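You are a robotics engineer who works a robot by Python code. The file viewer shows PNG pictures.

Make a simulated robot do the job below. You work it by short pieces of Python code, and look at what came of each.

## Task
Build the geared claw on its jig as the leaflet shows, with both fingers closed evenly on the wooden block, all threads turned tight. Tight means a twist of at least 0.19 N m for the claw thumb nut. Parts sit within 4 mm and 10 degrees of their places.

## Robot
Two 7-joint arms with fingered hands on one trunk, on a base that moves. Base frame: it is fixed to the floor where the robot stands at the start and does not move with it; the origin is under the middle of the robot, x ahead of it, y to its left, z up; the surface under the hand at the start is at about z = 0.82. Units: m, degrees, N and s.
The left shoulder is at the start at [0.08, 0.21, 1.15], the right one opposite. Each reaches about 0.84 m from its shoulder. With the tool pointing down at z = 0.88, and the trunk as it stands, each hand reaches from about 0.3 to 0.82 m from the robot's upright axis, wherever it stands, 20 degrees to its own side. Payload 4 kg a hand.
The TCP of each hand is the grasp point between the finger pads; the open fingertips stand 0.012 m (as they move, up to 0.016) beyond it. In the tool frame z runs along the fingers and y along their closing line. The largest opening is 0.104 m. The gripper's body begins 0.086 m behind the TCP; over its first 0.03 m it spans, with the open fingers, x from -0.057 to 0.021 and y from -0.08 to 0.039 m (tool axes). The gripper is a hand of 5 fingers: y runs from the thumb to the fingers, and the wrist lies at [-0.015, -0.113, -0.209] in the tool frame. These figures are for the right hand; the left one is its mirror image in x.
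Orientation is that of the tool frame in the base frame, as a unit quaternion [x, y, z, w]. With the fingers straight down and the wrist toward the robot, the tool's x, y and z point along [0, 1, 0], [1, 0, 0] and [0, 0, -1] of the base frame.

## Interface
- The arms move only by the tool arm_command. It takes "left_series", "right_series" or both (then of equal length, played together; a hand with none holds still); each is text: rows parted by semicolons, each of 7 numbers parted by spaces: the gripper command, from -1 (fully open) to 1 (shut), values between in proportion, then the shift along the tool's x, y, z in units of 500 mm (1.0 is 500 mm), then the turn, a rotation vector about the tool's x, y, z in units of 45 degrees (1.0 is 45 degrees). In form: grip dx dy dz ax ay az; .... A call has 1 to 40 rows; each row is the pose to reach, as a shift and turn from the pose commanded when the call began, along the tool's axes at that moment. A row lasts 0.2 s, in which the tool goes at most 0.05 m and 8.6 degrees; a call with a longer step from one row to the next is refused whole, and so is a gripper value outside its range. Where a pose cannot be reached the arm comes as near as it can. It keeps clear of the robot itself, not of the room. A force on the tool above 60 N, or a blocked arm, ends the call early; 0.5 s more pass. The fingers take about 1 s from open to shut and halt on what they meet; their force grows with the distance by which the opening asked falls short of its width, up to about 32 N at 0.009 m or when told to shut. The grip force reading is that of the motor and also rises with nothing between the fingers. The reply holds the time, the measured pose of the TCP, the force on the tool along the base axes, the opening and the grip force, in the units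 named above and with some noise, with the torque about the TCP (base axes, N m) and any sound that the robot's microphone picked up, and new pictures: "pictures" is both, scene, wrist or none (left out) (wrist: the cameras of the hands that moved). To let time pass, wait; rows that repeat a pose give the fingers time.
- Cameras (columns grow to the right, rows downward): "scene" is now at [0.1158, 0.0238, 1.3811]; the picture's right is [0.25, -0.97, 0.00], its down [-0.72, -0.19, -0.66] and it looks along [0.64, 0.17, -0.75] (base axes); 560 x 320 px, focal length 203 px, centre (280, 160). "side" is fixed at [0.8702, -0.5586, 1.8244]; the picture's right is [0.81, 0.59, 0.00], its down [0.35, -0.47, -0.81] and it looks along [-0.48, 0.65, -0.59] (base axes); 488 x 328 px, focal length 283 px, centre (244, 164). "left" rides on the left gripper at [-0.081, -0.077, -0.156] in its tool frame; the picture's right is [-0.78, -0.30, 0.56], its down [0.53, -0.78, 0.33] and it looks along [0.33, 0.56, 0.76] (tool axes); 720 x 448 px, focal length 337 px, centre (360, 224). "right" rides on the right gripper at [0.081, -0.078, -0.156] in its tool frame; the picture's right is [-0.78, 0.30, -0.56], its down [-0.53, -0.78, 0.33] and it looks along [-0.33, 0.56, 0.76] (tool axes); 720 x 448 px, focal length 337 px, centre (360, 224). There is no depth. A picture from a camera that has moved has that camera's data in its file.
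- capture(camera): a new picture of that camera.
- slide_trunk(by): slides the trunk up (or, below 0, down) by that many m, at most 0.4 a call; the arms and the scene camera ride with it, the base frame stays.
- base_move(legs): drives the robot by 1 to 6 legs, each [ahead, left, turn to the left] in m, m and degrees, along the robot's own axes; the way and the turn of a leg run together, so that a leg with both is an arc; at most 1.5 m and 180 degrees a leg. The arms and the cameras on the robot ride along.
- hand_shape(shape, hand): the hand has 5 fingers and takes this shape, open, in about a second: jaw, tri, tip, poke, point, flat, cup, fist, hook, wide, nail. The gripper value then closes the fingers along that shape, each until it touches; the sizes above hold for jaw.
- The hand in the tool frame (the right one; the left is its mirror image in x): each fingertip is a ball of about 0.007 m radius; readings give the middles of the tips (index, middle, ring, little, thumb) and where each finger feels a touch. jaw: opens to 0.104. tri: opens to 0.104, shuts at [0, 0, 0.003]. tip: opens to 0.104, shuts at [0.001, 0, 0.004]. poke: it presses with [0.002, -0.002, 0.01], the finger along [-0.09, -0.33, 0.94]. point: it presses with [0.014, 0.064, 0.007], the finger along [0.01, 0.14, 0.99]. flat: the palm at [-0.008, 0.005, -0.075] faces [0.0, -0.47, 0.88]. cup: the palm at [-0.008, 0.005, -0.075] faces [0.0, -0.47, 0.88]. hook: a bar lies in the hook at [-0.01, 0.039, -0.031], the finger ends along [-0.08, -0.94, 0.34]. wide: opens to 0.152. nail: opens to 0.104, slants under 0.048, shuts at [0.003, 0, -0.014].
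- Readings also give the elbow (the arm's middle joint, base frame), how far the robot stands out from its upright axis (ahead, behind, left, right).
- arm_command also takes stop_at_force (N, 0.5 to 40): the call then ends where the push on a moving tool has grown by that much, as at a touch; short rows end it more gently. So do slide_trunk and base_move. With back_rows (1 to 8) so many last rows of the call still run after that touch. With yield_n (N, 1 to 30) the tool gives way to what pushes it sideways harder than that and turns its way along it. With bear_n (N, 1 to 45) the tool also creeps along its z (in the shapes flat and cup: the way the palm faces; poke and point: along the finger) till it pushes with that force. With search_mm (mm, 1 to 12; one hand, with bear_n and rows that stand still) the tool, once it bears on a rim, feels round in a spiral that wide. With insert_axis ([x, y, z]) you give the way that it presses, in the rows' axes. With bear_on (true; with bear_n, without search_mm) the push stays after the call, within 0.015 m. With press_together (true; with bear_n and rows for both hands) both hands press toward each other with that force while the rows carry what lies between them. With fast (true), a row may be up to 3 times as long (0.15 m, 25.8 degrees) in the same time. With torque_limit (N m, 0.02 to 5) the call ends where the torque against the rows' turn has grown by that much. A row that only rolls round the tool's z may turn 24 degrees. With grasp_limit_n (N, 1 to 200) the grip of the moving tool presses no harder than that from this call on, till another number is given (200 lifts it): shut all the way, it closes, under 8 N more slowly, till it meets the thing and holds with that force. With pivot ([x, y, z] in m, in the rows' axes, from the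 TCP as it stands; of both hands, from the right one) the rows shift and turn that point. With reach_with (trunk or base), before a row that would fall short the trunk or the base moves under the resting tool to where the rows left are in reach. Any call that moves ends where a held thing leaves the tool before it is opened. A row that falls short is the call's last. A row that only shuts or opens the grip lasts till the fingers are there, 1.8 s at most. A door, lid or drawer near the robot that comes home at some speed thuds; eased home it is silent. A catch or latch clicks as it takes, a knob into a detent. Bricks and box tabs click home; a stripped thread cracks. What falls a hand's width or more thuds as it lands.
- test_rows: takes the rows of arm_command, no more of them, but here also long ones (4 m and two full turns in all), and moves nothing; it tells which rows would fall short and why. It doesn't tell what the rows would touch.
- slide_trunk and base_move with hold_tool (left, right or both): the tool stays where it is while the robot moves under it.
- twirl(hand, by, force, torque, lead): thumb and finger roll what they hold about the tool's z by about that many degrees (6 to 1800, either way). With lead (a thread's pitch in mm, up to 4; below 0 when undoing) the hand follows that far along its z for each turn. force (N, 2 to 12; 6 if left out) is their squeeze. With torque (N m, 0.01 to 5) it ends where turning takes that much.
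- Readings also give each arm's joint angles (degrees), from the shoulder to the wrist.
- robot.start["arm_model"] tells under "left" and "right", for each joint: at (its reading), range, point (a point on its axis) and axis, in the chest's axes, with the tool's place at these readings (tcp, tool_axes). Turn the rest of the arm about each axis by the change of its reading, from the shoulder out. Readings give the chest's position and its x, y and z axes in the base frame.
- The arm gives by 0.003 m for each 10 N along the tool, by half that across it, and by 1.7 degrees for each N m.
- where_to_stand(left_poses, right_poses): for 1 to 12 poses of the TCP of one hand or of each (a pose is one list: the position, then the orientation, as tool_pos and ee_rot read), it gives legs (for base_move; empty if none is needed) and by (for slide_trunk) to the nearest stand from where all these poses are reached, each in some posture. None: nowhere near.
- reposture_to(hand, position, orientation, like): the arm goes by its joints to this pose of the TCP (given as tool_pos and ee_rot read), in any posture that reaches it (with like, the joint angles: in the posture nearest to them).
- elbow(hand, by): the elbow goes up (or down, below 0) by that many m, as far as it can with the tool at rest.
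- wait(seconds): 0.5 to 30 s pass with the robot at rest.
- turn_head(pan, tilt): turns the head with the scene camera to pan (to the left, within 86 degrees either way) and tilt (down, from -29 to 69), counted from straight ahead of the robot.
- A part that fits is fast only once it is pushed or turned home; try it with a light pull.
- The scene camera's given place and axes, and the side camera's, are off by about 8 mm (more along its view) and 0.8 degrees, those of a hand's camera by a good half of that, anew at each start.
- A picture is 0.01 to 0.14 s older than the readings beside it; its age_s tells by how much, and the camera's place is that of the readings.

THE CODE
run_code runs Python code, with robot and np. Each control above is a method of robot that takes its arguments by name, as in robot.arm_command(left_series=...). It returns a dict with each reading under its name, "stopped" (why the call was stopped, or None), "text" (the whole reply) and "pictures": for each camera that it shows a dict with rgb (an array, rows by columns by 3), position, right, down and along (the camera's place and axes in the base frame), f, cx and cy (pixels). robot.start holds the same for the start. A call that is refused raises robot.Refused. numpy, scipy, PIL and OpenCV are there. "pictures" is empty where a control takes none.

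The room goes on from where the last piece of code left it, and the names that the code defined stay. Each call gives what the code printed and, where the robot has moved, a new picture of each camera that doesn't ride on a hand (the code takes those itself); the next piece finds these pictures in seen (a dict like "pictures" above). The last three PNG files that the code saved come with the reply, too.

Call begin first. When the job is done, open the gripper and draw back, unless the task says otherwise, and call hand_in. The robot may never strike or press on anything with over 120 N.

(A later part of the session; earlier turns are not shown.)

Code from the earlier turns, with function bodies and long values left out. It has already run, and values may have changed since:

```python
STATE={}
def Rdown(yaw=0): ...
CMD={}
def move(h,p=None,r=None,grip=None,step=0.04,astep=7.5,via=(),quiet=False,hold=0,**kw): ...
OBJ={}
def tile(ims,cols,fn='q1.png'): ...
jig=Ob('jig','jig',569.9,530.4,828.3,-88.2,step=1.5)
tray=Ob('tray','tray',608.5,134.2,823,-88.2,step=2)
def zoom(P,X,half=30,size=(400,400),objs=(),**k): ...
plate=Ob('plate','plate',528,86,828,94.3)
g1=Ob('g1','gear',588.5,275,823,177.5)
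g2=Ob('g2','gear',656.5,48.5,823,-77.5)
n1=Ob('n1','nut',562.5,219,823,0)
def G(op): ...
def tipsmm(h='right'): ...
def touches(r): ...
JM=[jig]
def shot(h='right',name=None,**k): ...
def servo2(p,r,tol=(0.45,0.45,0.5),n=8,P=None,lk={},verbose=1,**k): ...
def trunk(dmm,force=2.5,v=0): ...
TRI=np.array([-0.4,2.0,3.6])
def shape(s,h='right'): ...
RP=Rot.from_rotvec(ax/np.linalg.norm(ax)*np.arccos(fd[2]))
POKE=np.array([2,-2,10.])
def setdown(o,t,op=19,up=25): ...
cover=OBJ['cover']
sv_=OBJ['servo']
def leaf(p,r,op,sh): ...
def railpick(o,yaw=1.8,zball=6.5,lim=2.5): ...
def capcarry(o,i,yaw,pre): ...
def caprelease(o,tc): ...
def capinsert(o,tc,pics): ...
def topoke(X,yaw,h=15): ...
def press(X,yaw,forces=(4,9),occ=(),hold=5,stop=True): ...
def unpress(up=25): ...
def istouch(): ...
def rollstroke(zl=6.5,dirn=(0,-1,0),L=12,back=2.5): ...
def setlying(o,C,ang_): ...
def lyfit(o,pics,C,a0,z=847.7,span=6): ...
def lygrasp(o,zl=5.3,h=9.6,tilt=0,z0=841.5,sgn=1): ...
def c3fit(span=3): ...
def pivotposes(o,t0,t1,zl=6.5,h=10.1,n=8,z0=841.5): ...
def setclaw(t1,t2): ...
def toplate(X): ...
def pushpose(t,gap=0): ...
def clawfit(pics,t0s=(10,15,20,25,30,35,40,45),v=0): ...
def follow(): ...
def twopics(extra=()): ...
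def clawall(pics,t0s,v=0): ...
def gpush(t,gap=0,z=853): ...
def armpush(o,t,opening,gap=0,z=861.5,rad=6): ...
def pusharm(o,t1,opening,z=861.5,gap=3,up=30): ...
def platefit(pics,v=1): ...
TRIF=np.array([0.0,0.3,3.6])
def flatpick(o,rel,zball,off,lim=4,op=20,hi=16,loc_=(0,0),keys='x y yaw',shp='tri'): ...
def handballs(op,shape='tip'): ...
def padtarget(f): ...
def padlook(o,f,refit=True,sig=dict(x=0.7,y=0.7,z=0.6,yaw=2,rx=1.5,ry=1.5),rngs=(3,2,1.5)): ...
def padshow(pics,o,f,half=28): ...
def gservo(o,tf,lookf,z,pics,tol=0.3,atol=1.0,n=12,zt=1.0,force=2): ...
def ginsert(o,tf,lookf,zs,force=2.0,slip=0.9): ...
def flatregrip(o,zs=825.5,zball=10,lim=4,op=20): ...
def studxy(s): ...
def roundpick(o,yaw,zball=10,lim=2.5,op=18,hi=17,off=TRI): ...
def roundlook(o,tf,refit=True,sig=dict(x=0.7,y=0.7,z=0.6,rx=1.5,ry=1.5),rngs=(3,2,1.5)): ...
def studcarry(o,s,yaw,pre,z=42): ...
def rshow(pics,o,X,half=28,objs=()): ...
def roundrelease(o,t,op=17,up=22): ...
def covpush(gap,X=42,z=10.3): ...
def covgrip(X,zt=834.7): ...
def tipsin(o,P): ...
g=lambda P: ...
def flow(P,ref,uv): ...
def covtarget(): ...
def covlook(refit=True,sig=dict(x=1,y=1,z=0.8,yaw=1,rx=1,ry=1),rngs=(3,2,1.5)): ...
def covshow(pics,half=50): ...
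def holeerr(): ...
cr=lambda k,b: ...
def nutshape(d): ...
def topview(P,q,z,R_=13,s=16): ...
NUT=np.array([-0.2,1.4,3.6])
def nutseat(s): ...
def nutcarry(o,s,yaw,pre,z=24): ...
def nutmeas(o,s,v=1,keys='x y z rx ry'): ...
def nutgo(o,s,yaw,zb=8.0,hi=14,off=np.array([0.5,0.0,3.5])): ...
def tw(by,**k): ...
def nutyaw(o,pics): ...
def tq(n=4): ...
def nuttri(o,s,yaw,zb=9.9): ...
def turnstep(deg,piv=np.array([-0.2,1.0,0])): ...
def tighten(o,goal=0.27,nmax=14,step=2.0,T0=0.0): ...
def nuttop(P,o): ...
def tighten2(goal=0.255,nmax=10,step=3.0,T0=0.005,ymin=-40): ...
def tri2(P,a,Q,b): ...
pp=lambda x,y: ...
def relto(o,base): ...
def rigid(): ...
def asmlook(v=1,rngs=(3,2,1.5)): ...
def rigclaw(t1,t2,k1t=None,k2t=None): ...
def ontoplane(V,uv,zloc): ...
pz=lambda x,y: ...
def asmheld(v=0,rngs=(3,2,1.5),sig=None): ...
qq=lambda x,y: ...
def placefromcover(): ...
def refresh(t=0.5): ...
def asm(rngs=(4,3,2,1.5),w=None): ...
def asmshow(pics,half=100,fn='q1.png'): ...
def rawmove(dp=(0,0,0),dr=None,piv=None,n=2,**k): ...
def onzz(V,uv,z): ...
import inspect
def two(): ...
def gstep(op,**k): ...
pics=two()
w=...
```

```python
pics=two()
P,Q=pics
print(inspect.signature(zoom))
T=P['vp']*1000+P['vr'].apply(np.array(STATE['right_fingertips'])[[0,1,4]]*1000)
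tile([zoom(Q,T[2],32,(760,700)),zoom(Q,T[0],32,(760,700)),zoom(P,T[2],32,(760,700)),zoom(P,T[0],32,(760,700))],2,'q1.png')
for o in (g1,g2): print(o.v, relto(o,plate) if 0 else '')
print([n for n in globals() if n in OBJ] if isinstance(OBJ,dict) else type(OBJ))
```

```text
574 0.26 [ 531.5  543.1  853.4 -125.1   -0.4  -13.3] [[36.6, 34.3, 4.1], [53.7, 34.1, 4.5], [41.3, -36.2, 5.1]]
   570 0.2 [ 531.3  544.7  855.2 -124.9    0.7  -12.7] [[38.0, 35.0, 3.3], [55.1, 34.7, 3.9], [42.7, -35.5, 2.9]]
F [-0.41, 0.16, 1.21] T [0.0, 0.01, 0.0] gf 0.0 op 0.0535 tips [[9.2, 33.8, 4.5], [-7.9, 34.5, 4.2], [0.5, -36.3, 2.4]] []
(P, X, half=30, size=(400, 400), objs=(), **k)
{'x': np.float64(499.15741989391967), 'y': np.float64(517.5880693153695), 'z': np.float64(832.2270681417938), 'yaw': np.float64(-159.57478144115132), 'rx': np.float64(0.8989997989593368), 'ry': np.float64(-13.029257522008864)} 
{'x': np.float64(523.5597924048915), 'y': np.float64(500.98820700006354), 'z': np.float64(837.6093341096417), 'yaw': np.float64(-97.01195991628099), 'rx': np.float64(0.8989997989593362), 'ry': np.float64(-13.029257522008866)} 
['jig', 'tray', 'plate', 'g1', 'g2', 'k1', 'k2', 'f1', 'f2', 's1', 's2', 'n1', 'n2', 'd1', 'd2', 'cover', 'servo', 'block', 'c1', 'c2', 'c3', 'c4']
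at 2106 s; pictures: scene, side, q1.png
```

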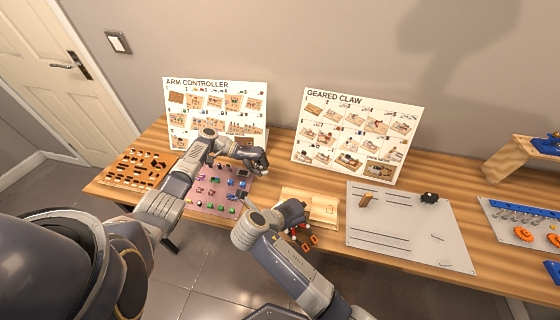

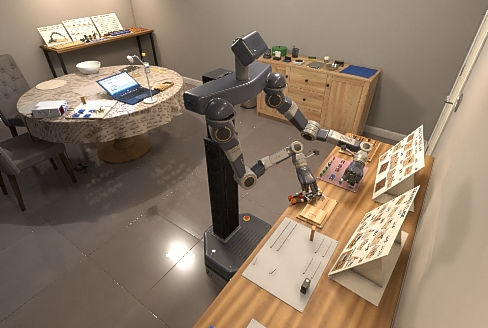

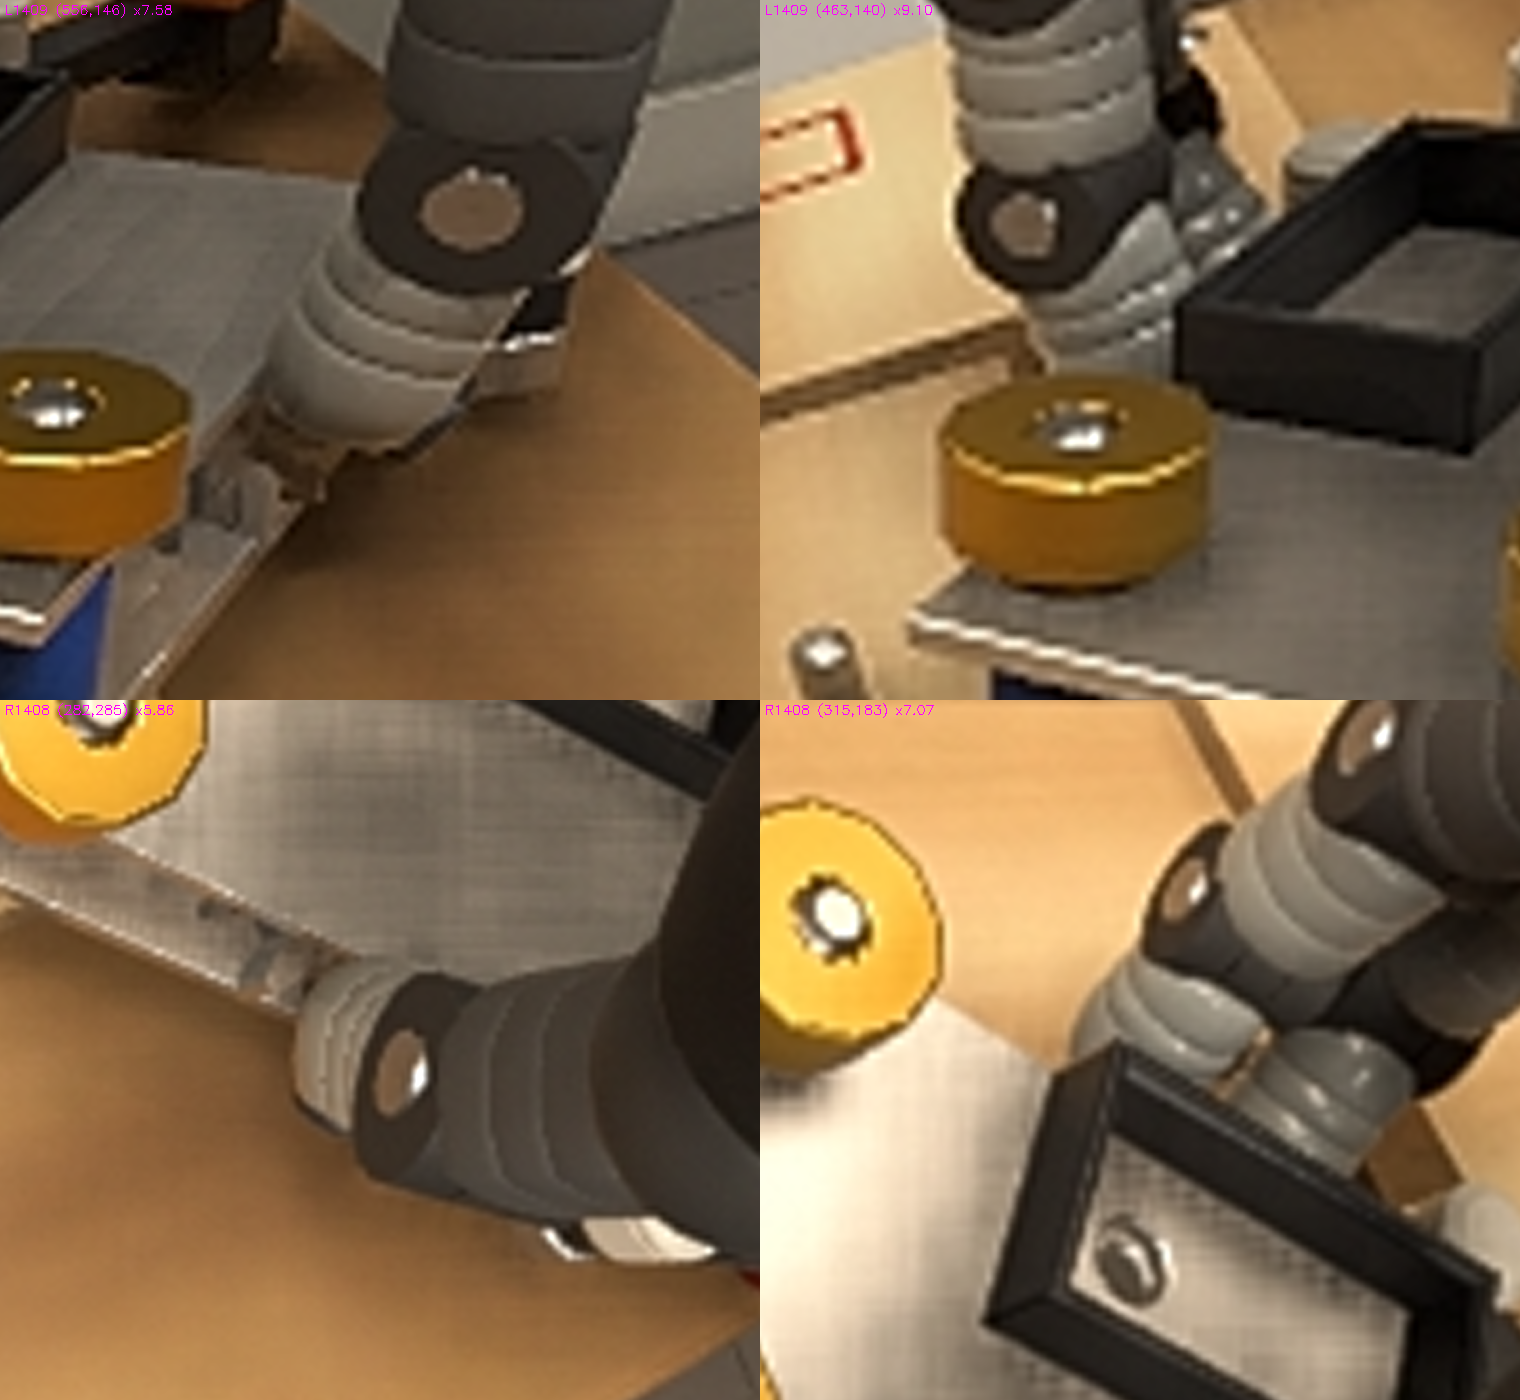

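```python
def desc(o):
    for s in o.shapes:
        try:
            if isinstance(s,(tuple,list)):
                print('  ',[ (np.round(np.array(x).min(0),1).tolist(),np.round(np.array(x).max(0),1).tolist()) if isinstance(x,np.ndarray) and x.ndim==2 else x for x in s])
            else: print('  ',str(s)[:200])
        except Exception as e: print(e)
for o in (g1,plate,cover,n1,sv_): print(o.name);desc(o)
```

```text
g1
Traceback (most recent call last):
  File "code344", line 8, in <module>
    for o in (g1,plate,cover,n1,sv_): print(o.name);desc(o)
                                                    ~~~~^^^
  File "code344", line 2, in desc
    for s in o.shapes:
             ^^^^^^^^
TypeError: 'method' object is not iterable
at 2106 s; pictures: none, as the robot has not moved
```

```python
def desc(o):
    try: S=o.shapes()
    except TypeError: S=o.shapes(o.v)
    for s in S:
        if isinstance(s,(tuple,list)):
            print('  ',[ (np.round(np.array(x).min(0),1).tolist(),np.round(np.array(x).max(0),1).tolist()) if isinstance(x,np.ndarray) and x.ndim==2 else (np.round(x,1) if isinstance(x,float) else x) for x in s])
        elif isinstance(s,dict): print('  ',{k:((np.round(x.min(0),1).tolist(),np.round(x.max(0),1).tolist()) if isinstance(x,np.ndarray) and x.ndim==2 else x) for k,x in s.items()})
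        else: print('  ',str(s)[:200])
for o in (g1,plate,cover,n1,sv_): print(o.name);desc(o)
```

```text
g1
   {'k': 'cy', 'c': array([0., 0.]), 'r': 5.501662811812212, 'z0': 5.922144140427815, 'z1': 13.062716748092848, 'e': 'tbv'}
   {'k': 'ci', 'c': array([0., 0.]), 'r': 3.254467084807608, 'z': 13.062716748092848}
   {'k': 'pr', 'poly': ([8.0, -4.9], [39.9, 4.9]), 'z0': 0, 'z1': 5.922144140427815, 'e': 'tb', 'skip': (1, 3), 'flush': True}
   {'k': 'cy', 'c': array([39.9066,  0.    ]), 'r': 5.809313091130854, 'z0': 0, 'z1': 5.922144140427815, 'e': 'tb', 'flush': True}
   {'k': 'cy', 'c': array([39.9066,  0.    ]), 'r': 2.3877960721427924, 'z0': 5.922144140427815, 'z1': 17.5, 'e': 'bvT'}
   {'k': 'cy', 'c': array([0., 0.]), 'r': 11.782356273591448, 'z0': 0, 'z1': 5.922144140427815, 'e': 't', 'flush': True}
   {'k': 'pr', 'poly': ([10.4, -0.6], [17.2, 3.6]), 'z0': 0, 'z1': 5.922144140427815, 'e': 'tb', 'skip': (5,), 'flush': True}
   {'k': 'pr', 'poly': ([7.3, 5.0], [14.1, 11.1]), 'z0': 0, 'z1': 5.922144140427815, 'e': 'tb', 'skip': (5,), 'flush': True}
   {'k': 'pr', 'poly': ([11.0, 7.9], [14.1, 11.1]), 'z0': 0, 'z1': 5.922144140427815, 'e': 'v', 'skip': (0, 3)}
   {'k': 'pr', 'poly': ([2.3, 9.2], [7.3, 16.2]), 'z0': 0, 'z1': 5.922144140427815, 'e': 'tb', 'skip': (5,), 'flush': True}
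   {'k': 'pr', 'poly': ([4.3, 13.3], [7.3, 16.2]), 'z0': 0, 'z1': 5.922144140427815, 'e': 'v', 'skip': (0, 3)}
   {'k': 'pr', 'poly': ([-3.6, 10.4], [0.6, 17.2]), 'z0': 0, 'z1': 5.922144140427815, 'e': 'tb', 'skip': (5,), 'flush': True}
   {'k': 'pr', 'poly': ([-3.5, 14.7], [-0.5, 17.2]), 'z0': 0, 'z1': 5.922144140427815, 'e': 'v', 'skip': (0, 3)}
   {'k': 'pr', 'poly': ([-11.1, 7.3], [-5.0, 14.1]), 'z0': 0, 'z1': 5.922144140427815, 'e': 'tb', 'skip': (5,), 'flush': True}
   {'k': 'pr', 'poly': ([-11.1, 11.0], [-7.9, 14.1]), 'z0': 0, 'z1': 5.922144140427815, 'e': 'v', 'skip': (0, 3)}
   {'k': 'pr', 'poly': ([-16.2, 2.3], [-9.2, 7.3]), 'z0': 0, 'z1': 5.922144140427815, 'e': 'tb', 'skip': (5,), 'flush': True}
   {'k': 'pr', 'poly': ([-16.2, 4.3], [-13.3, 7.3]), 'z0': 0, 'z1': 5.922144140427815, 'e': 'v', 'skip': (0, 3)}
   {'k': 'pr', 'poly': ([-17.2, -3.6], [-10.4, 0.6]), 'z0': 0, 'z1': 5.922144140427815, 'e': 'tb', 'skip': (5,), 'flush': True}
   {'k': 'pr', 'poly': ([-17.2, -3.5], [-14.7, -0.5]), 'z0': 0, 'z1': 5.922144140427815, 'e': 'v', 'skip': (0, 3)}
   {'k': 'pr', 'poly': ([-14.1, -11.1], [-7.3, -5.0]), 'z0': 0, 'z1': 5.922144140427815, 'e': 'tb', 'skip': (5,), 'flush': True}
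   {'k': 'pr', 'poly': ([-14.1, -11.1], [-11.0, -7.9]), 'z0': 0, 'z1': 5.922144140427815, 'e': 'v', 'skip': (0, 3)}
   {'k': 'pr', 'poly': ([-7.3, -16.2], [-2.3, -9.2]), 'z0': 0, 'z1': 5.922144140427815, 'e': 'tb', 'skip': (5,), 'flush': True}
   {'k': 'pr', 'poly': ([-7.3, -16.2], [-4.3, -13.3]), 'z0': 0, 'z1': 5.922144140427815, 'e': 'v', 'skip': (0, 3)}
   {'k': 'pr', 'poly': ([-0.6, -17.2], [3.6, -10.4]), 'z0': 0, 'z1': 5.922144140427815, 'e': 'tb', 'skip': (5,), 'flush': True}
   {'k': 'pr', 'poly': ([0.5, -17.2], [3.5, -14.7]), 'z0': 0, 'z1': 5.922144140427815, 'e': 'v', 'skip': (0, 3)}
   {'k': 'pr', 'poly': ([5.0, -14.1], [11.1, -7.3]), 'z0': 0, 'z1': 5.922144140427815, 'e': 'tb', 'skip': (5,), 'flush': True}
   {'k': 'pr', 'poly': ([7.9, -14.1], [11.1, -11.0]), 'z0': 0, 'z1': 5.922144140427815, 'e': 'v', 'skip': (0, 3)}
   {'k': 'pr', 'poly': ([9.2, -7.3], [16.2, -2.3]), 'z0': 0, 'z1': 5.922144140427815, 'e': 'tb', 'skip': (5,), 'flush': True}
   {'k': 'pr', 'poly': ([13.3, -7.3], [16.2, -4.3]), 'z0': 0, 'z1': 5.922144140427815, 'e': 'v', 'skip': (0, 3)}
plate
   {'k': 'pr', 'poly': ([-10.0, -29.6], [88.0, 29.6]), 'z0': 0, 'z1': 4, 'e': 'tbv'}
   {'k': 'ci', 'c': array([0., 0.]), 'r': 3.4090928727552825, 'z': 4}
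   {'k': 'ci', 'c': array([24.0233,  0.    ]), 'r': 3.4090928727552825, 'z': 4}
   {'k': 'cy', 'c': array([  5.9857, -22.1251]), 'r': 2.872301266928512, 'z0': 4, 'z1': 33.0, 'e': 'bvT'}
   {'k': 'cy', 'c': array([ 48.0238, -15.0335]), 'r': 2.8045940770026028, 'z0': 4, 'z1': 14.6, 'e': 'bvT'}
   {'k': 'cy', 'c': array([78.1425, -7.9981]), 'r': 2.8045940770026028, 'z0': 4, 'z1': 14.6, 'e': 'bvT'}
   {'k': 'cy', 'c': array([ 5.9857, 22.1251]), 'r': 2.872301266928512, 'z0': 4, 'z1': 33.0, 'e': 'bvT'}
   {'k': 'cy', 'c': array([48.0238, 15.0335]), 'r': 2.8045940770026028, 'z0': 4, 'z1': 14.6, 'e': 'bvT'}
   {'k': 'cy', 'c': array([78.1425,  7.9981]), 'r': 2.8045940770026028, 'z0': 4, 'z1': 14.6, 'e': 'bvT'}
cover
   {'k': 'pr', 'poly': ([-13.6, -28.3], [78.7, 28.3]), 'z0': 0, 'z1': 3, 'e': 'tbv'}
   {'k': 'ci', 'c': array([  0.    , -22.0495]), 'r': 3.3942052055231304, 'z': 3}
   {'k': 'ci', 'c': array([ 0.    , 22.0495]), 'r': 3.3942052055231304, 'z': 3}
   {'k': 'ci', 'c': array([41.8779, 15.1801]), 'r': 3.7447993818936722, 'z': 3}
   {'k': 'pr', 'poly': ([29.4, 2.5], [31.5, 27.8]), 'z0': 3, 'z1': 12.676002321271136, 'e': ''}
   {'k': 'pr', 'poly': ([73.0, 2.5], [75.1, 27.8]), 'z0': 3, 'z1': 12.676002321271136, 'e': ''}
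   {'k': 'pr', 'poly': ([29.4, 2.5], [75.1, 4.7]), 'z0': 3, 'z1': 12.676002321271136, 'e': ''}
   {'k': 'pr', 'poly': ([29.4, 25.6], [75.1, 27.8]), 'z0': 3, 'z1': 12.676002321271136, 'e': ''}
   {'k': 'ln', 'poly': ([29.4, 2.5], [75.1, 27.8]), 'z': 12.676002321271136, 'closed': True}
   {'k': 'ln', 'poly': ([31.5, 4.7], [73.0, 25.6]), 'z': 12.676002321271136, 'closed': True}
   {'k': 'ln', 'poly': ([29.3, 2.5], [75.2, 27.8]), 'z': 3.05, 'closed': True}
   {'k': 'ln', 'poly': ([31.6, 4.7], [72.9, 25.6]), 'z': 3.05, 'closed': True}
n1
   {'k': 'pr', 'poly': ([-9.9, -9.9], [9.9, 9.9]), 'z0': 2.8496085017206383, 'z1': 11.795833986653516, 'e': 'tb'}
   {'k': 'ci', 'c': array([0., 0.]), 'r': 3.2955232408614283, 'z': 11.795833986653516}
   {'k': 'cy', 'c': array([0., 0.]), 'r': 6.2, 'z0': 0, 'z1': 2.8496085017206383, 'e': 'b'}
servo
   {'k': 'pr', 'poly': ([-10.2, -9.7], [29.8, 9.7]), 'z0': 0, 'z1': 35.820024365917725, 'e': 'tbv'}
   {'k': 'ci', 'c': array([0., 0.]), 'r': 4.63678824290488, 'z': 35.820024365917725}
   {'k': 'pr', 'poly': ([-17.0, -9.3], [-10.2, 9.3]), 'z0': 12.33820990379472, 'z1': 14.33820990379472, 'e': 'tb', 'skip': (1,)}
   {'k': 'pr', 'poly': ([29.8, -9.3], [36.6, 9.3]), 'z0': 12.33820990379472, 'z1': 14.33820990379472, 'e': 'tb', 'skip': (3,)}
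at 2106 s; pictures: none, as the robot has not moved
```

```python
w=gstep(60)
trunk(-2.0,2.5)
pics=two()
w=gstep(55,grasp_limit_n=4)
w=gstep(51)
for i in range(2):
    w=refresh();print('op',w['right_opening'],'gf',w['right_grasp_force'],'F',w['right_mean force'],'tips',tipsmm(),touches(w))
pics=two();P,Q=pics
T=P['vp']*1000+P['vr'].apply(np.array(STATE['right_fingertips'])[[0,1,4]]*1000)
tile([zoom(Q,T[2],32,(760,700)),zoom(Q,cover.w(40,0,0),80,(760,700))],2,'q1.png')
```

```text
60 op 0.0602 gf 0.1 F [-0.34, -0.16, 0.01] tips [[9.1, 37.2, 3.8], [-8.3, 37.4, 5.1], [0.3, -38.1, 3.7]] []
   558 0.26 [ 530.3  542.4  853.1 -125.5   -0.3  -12.4] [[35.2, 38.1, 2.4], [52.6, 37.5, 1.1], [40.3, -37.5, 0.2]]
   607 0.2 [ 530.1  543.8  854.7 -125.3    0.7  -11.9] [[36.5, 38.7, 1.7], [53.9, 38.1, 0.6], [41.4, -36.8, -1.7]]
F [-0.1, -0.13, 0.1] T [0.01, -0.01, 0.01] gf 0.0 op 0.0601 tips [[9.1, 37.2, 3.8], [-8.3, 37.4, 5.1], [0.3, -38.1, 3.7]] []
55 op 0.0564 gf 0.0 F [-0.87, 0.33, -0.48] tips [[9.2, 33.0, 4.2], [-7.9, 35.9, 3.4], [0.0, -36.4, 3.1]] []
51 op 0.0545 gf 3.9 F [-0.29, -0.06, 0.16] tips [[8.6, 31.9, 3.0], [-8.4, 33.6, 3.8], [0.3, -37.2, 3.3]] ['right_touch: [-, -, -, -, [-0.0033, -0.0355, 0.0089]]']
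op 0.0545 gf 4.0 F [-0.36, 0.0, -0.19] tips [[8.6, 31.9, 3.0], [-8.4, 33.6, 3.8], [0.3, -37.2, 3.3]] ['right_touch: [-, -, -, -, [-0.0029, -0.0359, 0.0092]]']
op 0.0545 gf 3.9 F [-0.24, 0.45, 0.09] tips [[8.6, 31.9, 3.0], [-8.4, 33.6, 3.8], [0.3, -37.2, 3.3]] ['right_touch: [-, -, -, -, [-0.0027, -0.0351, 0.0094]]']
   562 0.27 [ 531.4  541.5  852.  -126.4   -0.6  -11.4] [[34.7, 32.0, 3.7], [51.7, 33.2, 2.8], [40.6, -37.2, 0.4]]
   558 0.2 [ 530.6  542.9  854.2 -126.1    0.7  -10.8] [[35.8, 33.0, 2.5], [52.9, 34.1, 1.8], [41.5, -36.2, -2.2]]
F [-0.38, 0.12, -0.05] T [-0.03, -0.03, 0.03] gf 3.3 op 0.0545 tips [[8.6, 31.9, 3.0], [-8.4, 33.6, 3.8], [0.3, -37.2, 3.3]] ['right_touch: [-, -, -, -, [-0.0027, -0.0347, 0.0094]]']
at 2113 s; pictures: scene, side, q1.png
```

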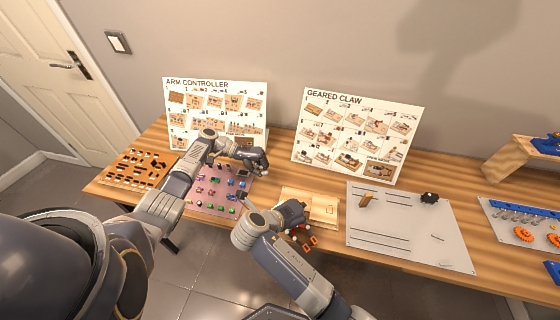

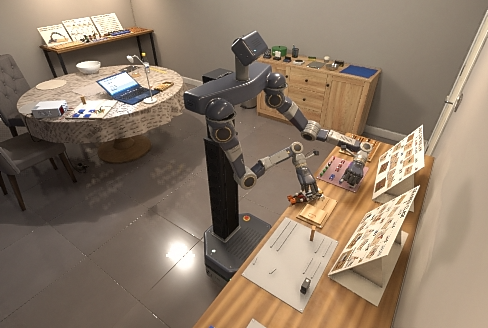

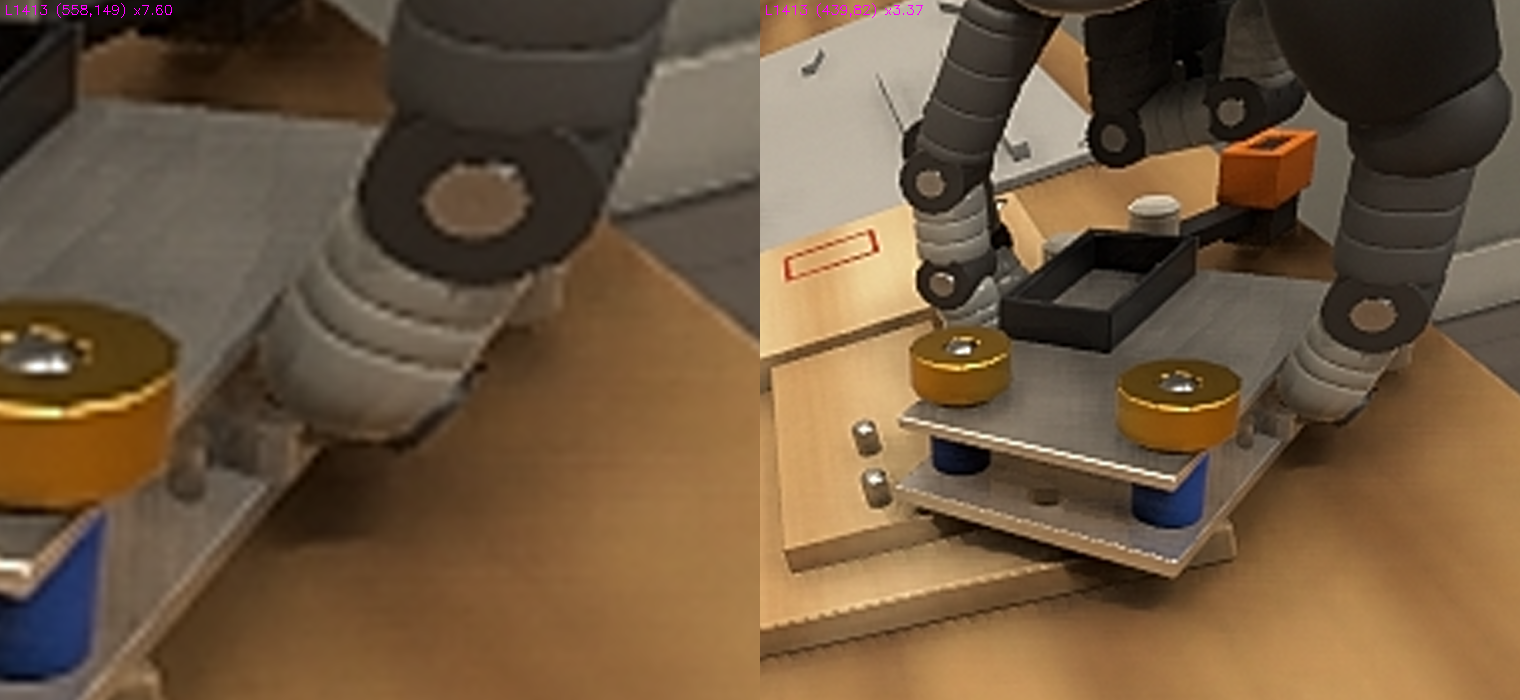

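```python
for lim in (5.5,7.5):
    w=gstep(51,grasp_limit_n=lim)
    w=refresh();print('   op',w['right_opening'],'gf',w['right_grasp_force'],'F',w['right_mean force'],'T',w['right_ft_torque'],'tips',tipsmm(),touches(w))
    if abs(w['right_mean force'][2])>2.5: break
pics=two();P,Q=pics
T=P['vp']*1000+P['vr'].apply(np.array(STATE['right_fingertips'])[[0,1,4]]*1000)
tile([zoom(Q,T[2],32,(760,700)),zoom(Q,T[0],32,(760,700)),zoom(P,T[2],32,(760,700)),zoom(P,T[0],32,(760,700))],2,'q1.png')
```

```text
51 op 0.0539 gf 5.4 F [-0.07, 0.02, -0.08] tips [[8.6, 31.9, 3.0], [-8.4, 33.6, 3.8], [0.5, -36.2, 2.8]] ['right_touch: [-, -, -, -, [-0.0023, -0.0345, 0.0083]]']
   op 0.0539 gf 5.4 F [-0.24, -0.18, -0.14] T [-0.02, -0.01, 0.02] tips [[8.6, 31.9, 3.0], [-8.4, 33.6, 3.8], [0.5, -36.2, 2.8]] ['right_touch: [-, -, -, -, [-0.0026, -0.0349, 0.0073]]']
51 op 0.051 gf 1.4 F [0.05, -0.47, 1.77] tips [[8.7, 31.0, 4.2], [-9.1, 32.4, 3.5], [0.2, -35.0, 2.9]] []
   op 0.051 gf 0.4 F [-0.32, -0.09, 0.19] T [-0.01, 0.01, -0.02] tips [[8.9, 32.4, 3.7], [-9.1, 32.4, 3.5], [0.2, -35.0, 2.9]] []
   541 0.29 [ 531.1  540.2  850.5 -127.7   -0.8  -11.2] [[33.5, 33.3, 5.4], [50.9, 33.1, 5.6], [40.7, -34.1, 3.4]]
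   560 0.2 [ 529.7  542.4  853.9 -127.2    0.5  -11.1] [[34.9, 35.0, 2.9], [52.3, 34.6, 3.4], [41.7, -32.5, -0.0]]
F [-0.81, -0.3, 0.14] T [-0.06, -0.08, 0.02] gf 2.1 op 0.0506 tips [[8.3, 32.4, 4.1], [-9.1, 32.4, 3.5], [0.2, -35.0, 3.1]] []
at 2120 s; pictures: scene, side, q1.png
```

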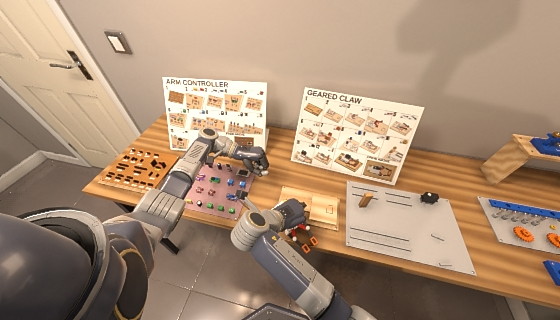

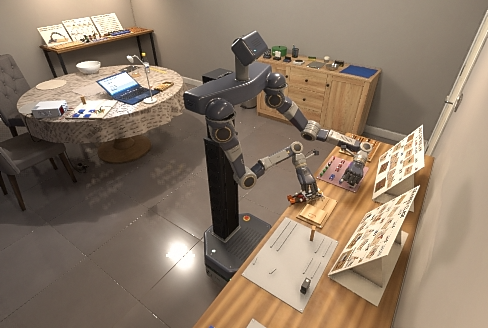

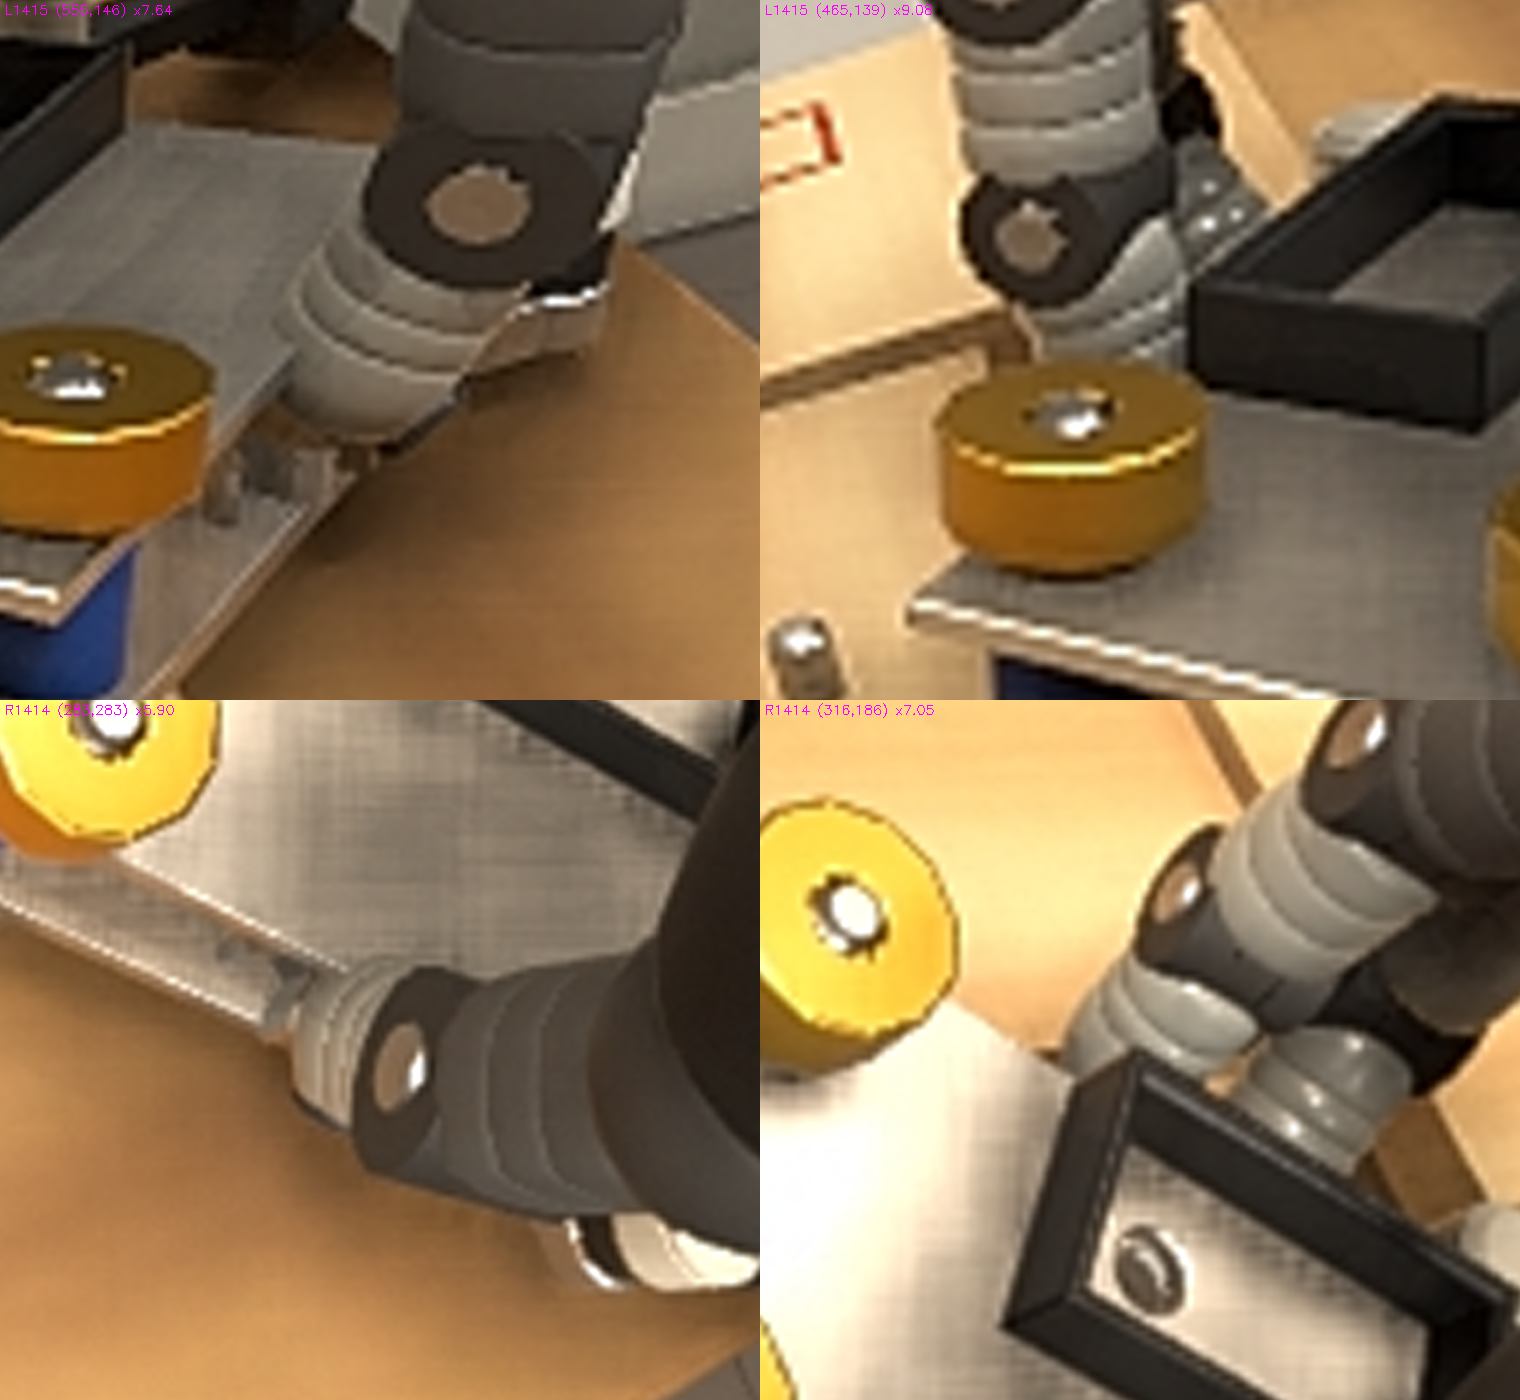

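```python
def rd(n=3):
    for i in range(n):
        w=refresh();print('   op',w['right_opening'],'gf',w['right_grasp_force'],'F',w['right_mean force'],'T',w['right_ft_torque'],'tips',tipsmm(),touches(w))
    return w
rd(3)
w=gstep(47.5)
rd(4)
pics=two();P,Q=pics
T=P['vp']*1000+P['vr'].apply(np.array(STATE['right_fingertips'])[[0,1,4]]*1000)
tile([zoom(Q,T[2],32,(760,700)),zoom(Q,T[0],32,(760,700)),zoom(P,T[2],32,(760,700)),zoom(P,T[0],32,(760,700))],2,'q1.png')
```

```text
op 0.0498 gf 1.2 F [-0.66, 0.34, 0.07] T [-0.02, -0.05, 0.01] tips [[8.9, 30.7, 5.3], [-9.1, 32.4, 3.5], [-0.5, -35.3, 2.4]] []
   op 0.0507 gf 0.8 F [-0.76, -0.18, 0.41] T [0.02, 0.0, 0.02] tips [[8.6, 31.2, 4.4], [-9.1, 32.4, 3.5], [-0.6, -35.8, 4.8]] []
   op 0.0506 gf 1.1 F [-1.0, 0.4, 0.31] T [0.01, -0.08, -0.03] tips [[8.6, 31.2, 4.4], [-9.1, 32.4, 3.5], [-0.6, -35.8, 4.8]] []
47.5 op 0.0487 gf 3.2 F [-0.38, 0.01, 1.6] tips [[8.6, 31.2, 4.4], [-10.0, 31.9, 3.9], [-0.2, -32.9, 3.2]] ['right_touch: [-, -, -, -, [-0.0031, -0.0325, 0.0081]]']
   op 0.049 gf 6.1 F [-0.18, -0.27, 0.56] T [-0.13, -0.24, -0.09] tips [[8.6, 31.2, 4.4], [-8.1, 32.3, 3.6], [-0.2, -32.9, 3.2]] []
   op 0.049 gf 2.9 F [0.22, -0.3, 0.46] T [-0.02, -0.17, -0.06] tips [[8.3, 30.2, 4.6], [-8.1, 32.3, 3.6], [-1.0, -32.8, 3.5]] ['right_touch: [-, -, -, -, [-0.0031, -0.0332, 0.0083]]']
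   op 0.0491 gf 5.5 F [-0.19, -0.41, 1.68] T [-0.05, -0.09, 0.0] tips [[8.3, 30.2, 4.6], [-9.5, 31.6, 4.4], [-1.0, -32.8, 3.5]] ['right_touch: [-, -, -, -, [-0.0044, -0.0344, 0.0086]]']
   op 0.0487 gf 3.1 F [0.16, -0.29, 3.88] T [-0.16, -0.25, -0.04] tips [[9.2, 30.7, 3.6], [-8.1, 31.9, 3.7], [-1.0, -32.8, 3.5]] []
   555 0.29 [ 529.2  544.2  853.7 -122.9    2.2   -7.9] [[37.2, 32.3, 6.7], [54.5, 32.0, 6.5], [41.6, -31.4, -1.2]]
   587 0.21 [ 528.5  547.5  855.6 -122.6    3.    -8. ] [[39.9, 34.3, 5.6], [57.2, 33.9, 5.6], [44.1, -29.3, -2.7]]
F [0.05, -0.76, 3.54] T [-0.25, -0.33, -0.13] gf 3.8 op 0.0478 tips [[9.2, 30.7, 3.6], [-8.1, 31.9, 3.7], [-1.0, -32.8, 3.5]] []
at 2130 s; pictures: scene, side, q1.png
```

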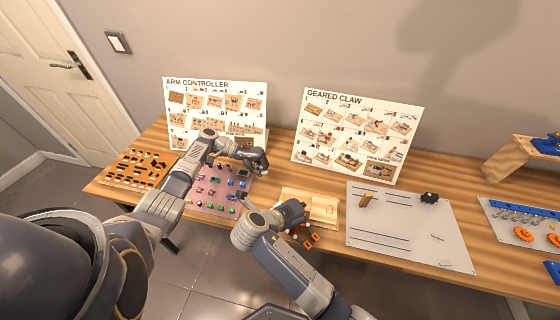

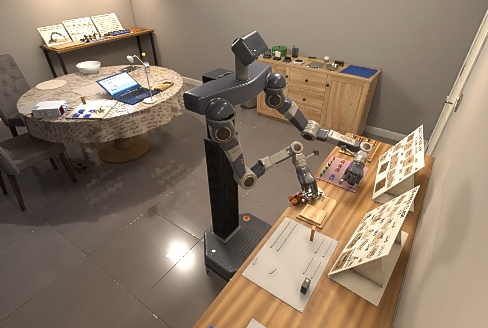

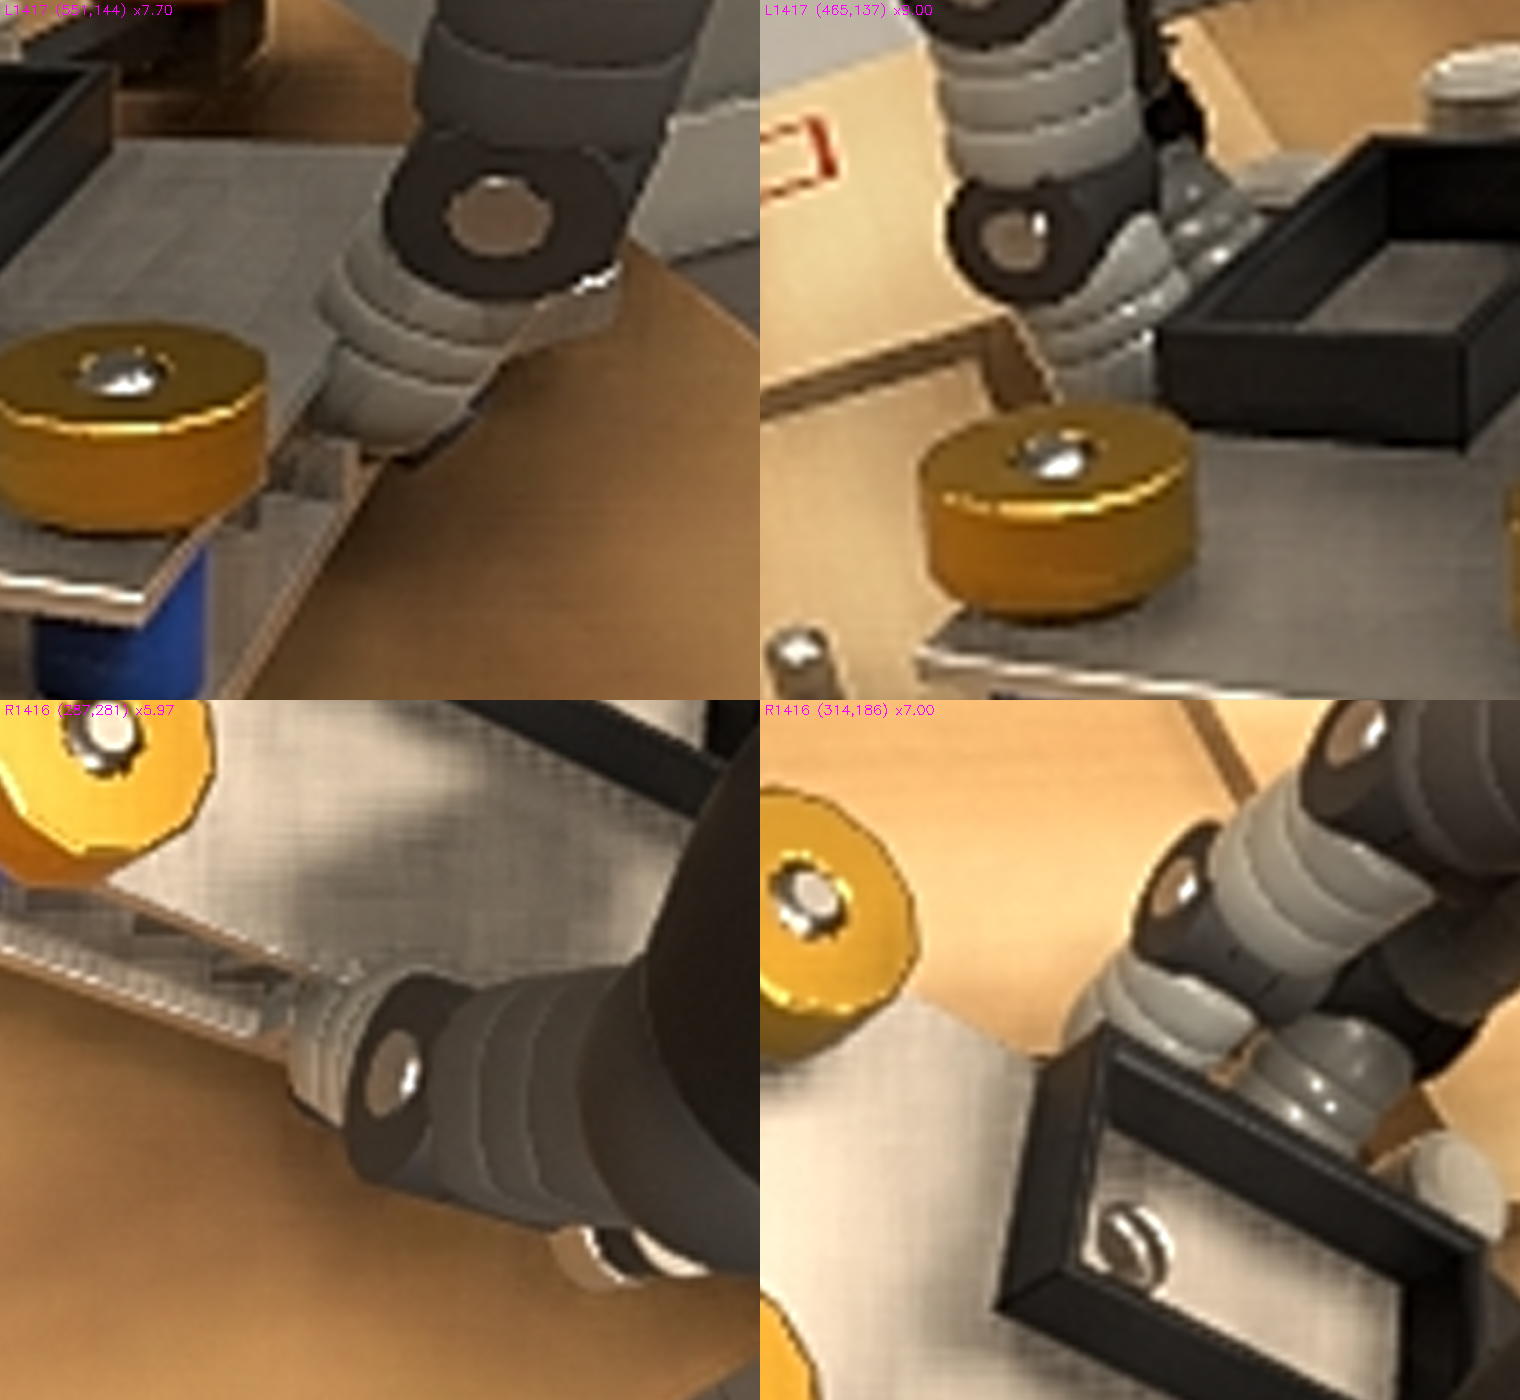

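```python
w=gstep(56);w=gstep(66)
rd(1)
pics=two()
trunk(22,3)
rd(1)
pics=two();asmshow(pics)
```

```text
56 op 0.0563 gf 0.1 F [-0.64, -0.01, 0.19] tips [[8.6, 35.7, 4.7], [-8.7, 36.0, 4.4], [0.1, -36.5, 3.3]] []
66 op 0.0642 gf 0.0 F [0.41, -0.14, 0.22] tips [[8.6, 40.2, 4.2], [-8.8, 39.3, 3.8], [-0.1, -40.1, 3.1]] []
   op 0.0642 gf 0.0 F [-0.3, -0.1, -0.34] T [-0.02, 0.05, 0.03] tips [[8.6, 40.2, 4.2], [-8.8, 39.3, 3.8], [-0.1, -40.1, 3.1]] []
   579 0.25 [ 530.9  543.5  852.9 -123.6   -0.2  -11.6] [[39.1, 40.7, 2.9], [56.4, 38.4, 3.1], [41.1, -40.0, 0.5]]
   638 0.2 [ 530.6  544.2  853.9 -123.5    0.5  -11. ] [[39.7, 41.1, 2.7], [57.0, 38.7, 3.0], [41.7, -39.6, -1.0]]
F [-0.05, -0.11, 0.05] T [0.01, -0.03, 0.02] gf 0.0 op 0.0642 tips [[8.6, 40.2, 4.2], [-8.8, 39.3, 3.8], [-0.1, -40.1, 3.1]] []
   op 0.0642 gf 0.0 F [0.1, 0.01, 0.03] T [0.01, 0.02, 0.01] tips [[8.6, 40.2, 4.2], [-8.8, 39.3, 3.8], [-0.1, -40.1, 3.1]] []
   635 0.26 [ 530.9  543.5  852.9 -123.6   -0.2  -11.4] [[36.6, 44.2, 24.4], [53.8, 41.8, 24.6], [38.7, -36.5, 21.7]]
   614 0.24 [ 530.7  544.1  853.8 -123.4    0.6  -11. ] [[37.0, 44.2, 24.3], [54.3, 41.8, 24.5], [38.9, -36.5, 20.5]]
F [0.05, -0.2, -0.06] T [-0.02, -0.01, -0.04] gf 0.1 op 0.0642 tips [[8.6, 40.2, 4.2], [-8.8, 39.3, 3.8], [-0.1, -40.1, 3.1]] []
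at 2139 s; pictures: scene, side, q1.png
```

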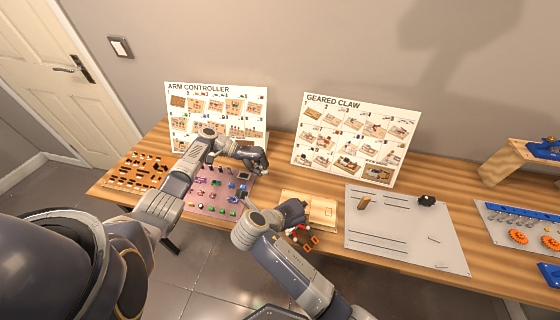

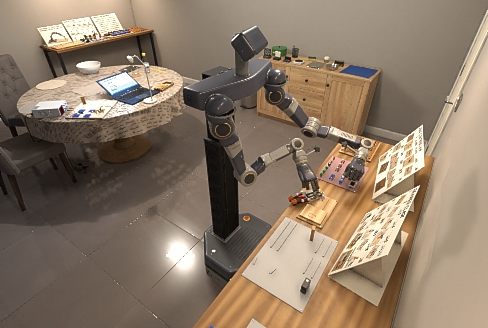

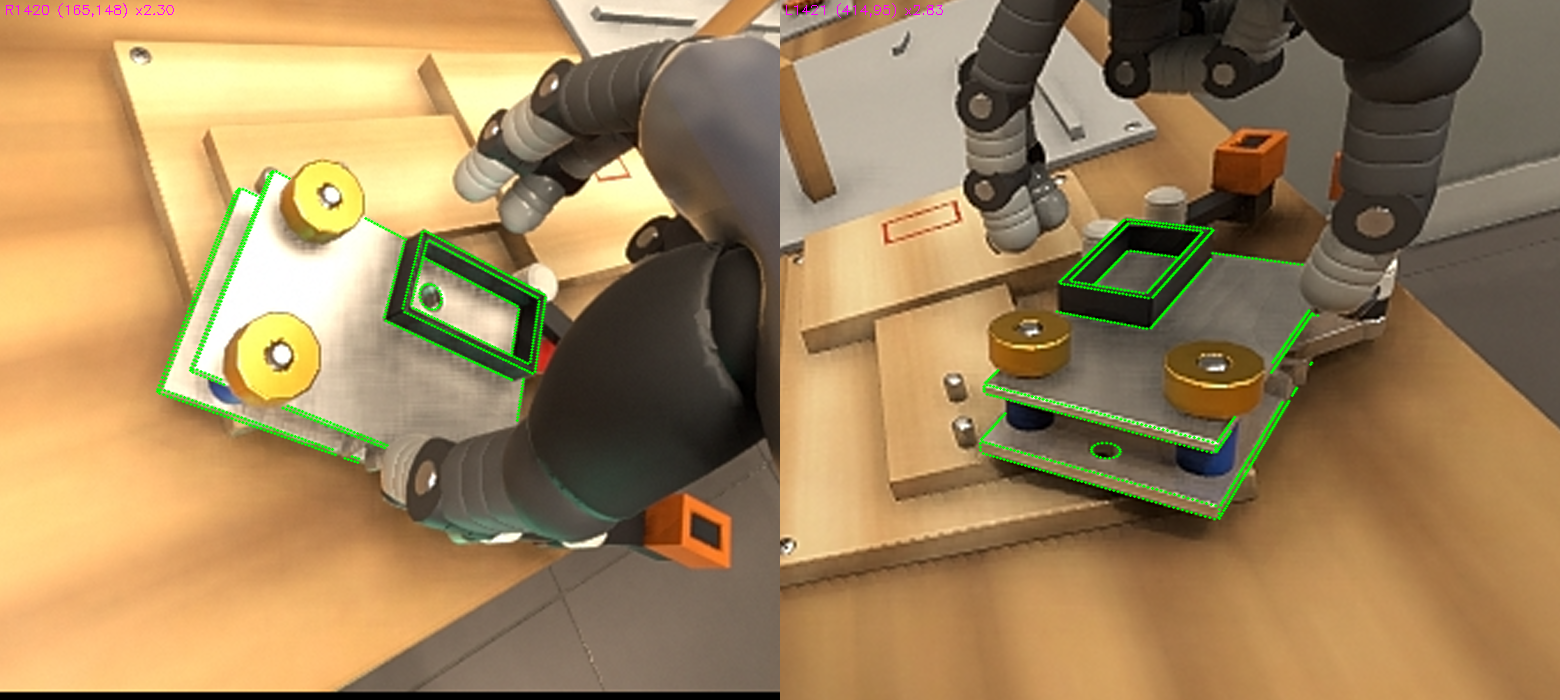

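```python
print(POKE,RP.as_rotvec(degrees=True),NUT,TRI,TRIF)
```

```text
[ 2. -2. 10.] [-19.2912   5.2612   0.    ] [-0.2  1.4  3.6] [-0.4  2.   3.6] [0.  0.3 3.6]
at 2139 s; pictures: none, as the robot has not moved
```

```python
move('right',CMD['right'][0]+[0,0,0.045],step=0.015,hold=1,quiet=True)
shape('tip');shape('poke');print(np.round(np.array(STATE['right_fingertips'])*1000,1).tolist())
X=cover.w(33,-11,3);print(X)
topoke(X,-20,h=14)
lk=dict(marks=[jig,tray],occ=[q for q in JM if q is not jig])
rg=Rdown(-20)*RP
P=servo2(X+[0,0,5]-rg.apply(POKE),rg,tol=(1,1,0.7),lk=lk,step=0.004)
z0=P['vp'][2]*1000
for i in range(8):
    trunk(-1.0,None);w=refresh();P=shot(verbose=0,**lk)
    print(i,'tip above cover %.1f'%((P['vp']*1000+P['vr'].apply(POKE)-X)[2]),'F',w['right_mean force'],w['right_ft_torque'],touches(w))
    if w['right_mean force'][2]>3.5: break
Q=shot('left',verbose=0,**lk)
tile([zoom(Q,X,40,(760,700)),zoom(P,X,60,(760,700))],2,'q1.png')
```

```text
[[2.7, 5.9, 5.0], [-8.9, -3.1, -41.7], [-24.6, -7.1, -50.5], [-39.1, -8.4, -54.9], [11.9, 1.5, -38.5]]
[503.3724 522.3759 850.9248]
servo2 3 err [ 0.62 -0.06  0.17] [-0.3  -0.12 -0.03] F [1.0, 0.5, -0.2]
0 tip above cover 4.3 F [0.42, -0.39, 0.31] [0.02, 0.01, -0.05] []
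1 tip above cover 2.6 F [0.35, 0.48, 0.04] [0.02, 0.01, 0.0] []
2 tip above cover 2.1 F [0.07, 0.45, 0.1] [0.0, -0.01, -0.01] []
3 tip above cover 0.9 F [-0.39, 0.01, 0.19] [0.01, -0.03, 0.02] []
4 tip above cover 0.7 F [-0.6, -0.13, 1.38] [-0.03, 0.01, 0.01] []
5 tip above cover 0.2 F [-0.96, 0.04, 4.35] [0.01, -0.13, -0.04] []
at 2155 s; pictures: scene, side, q1.png
```

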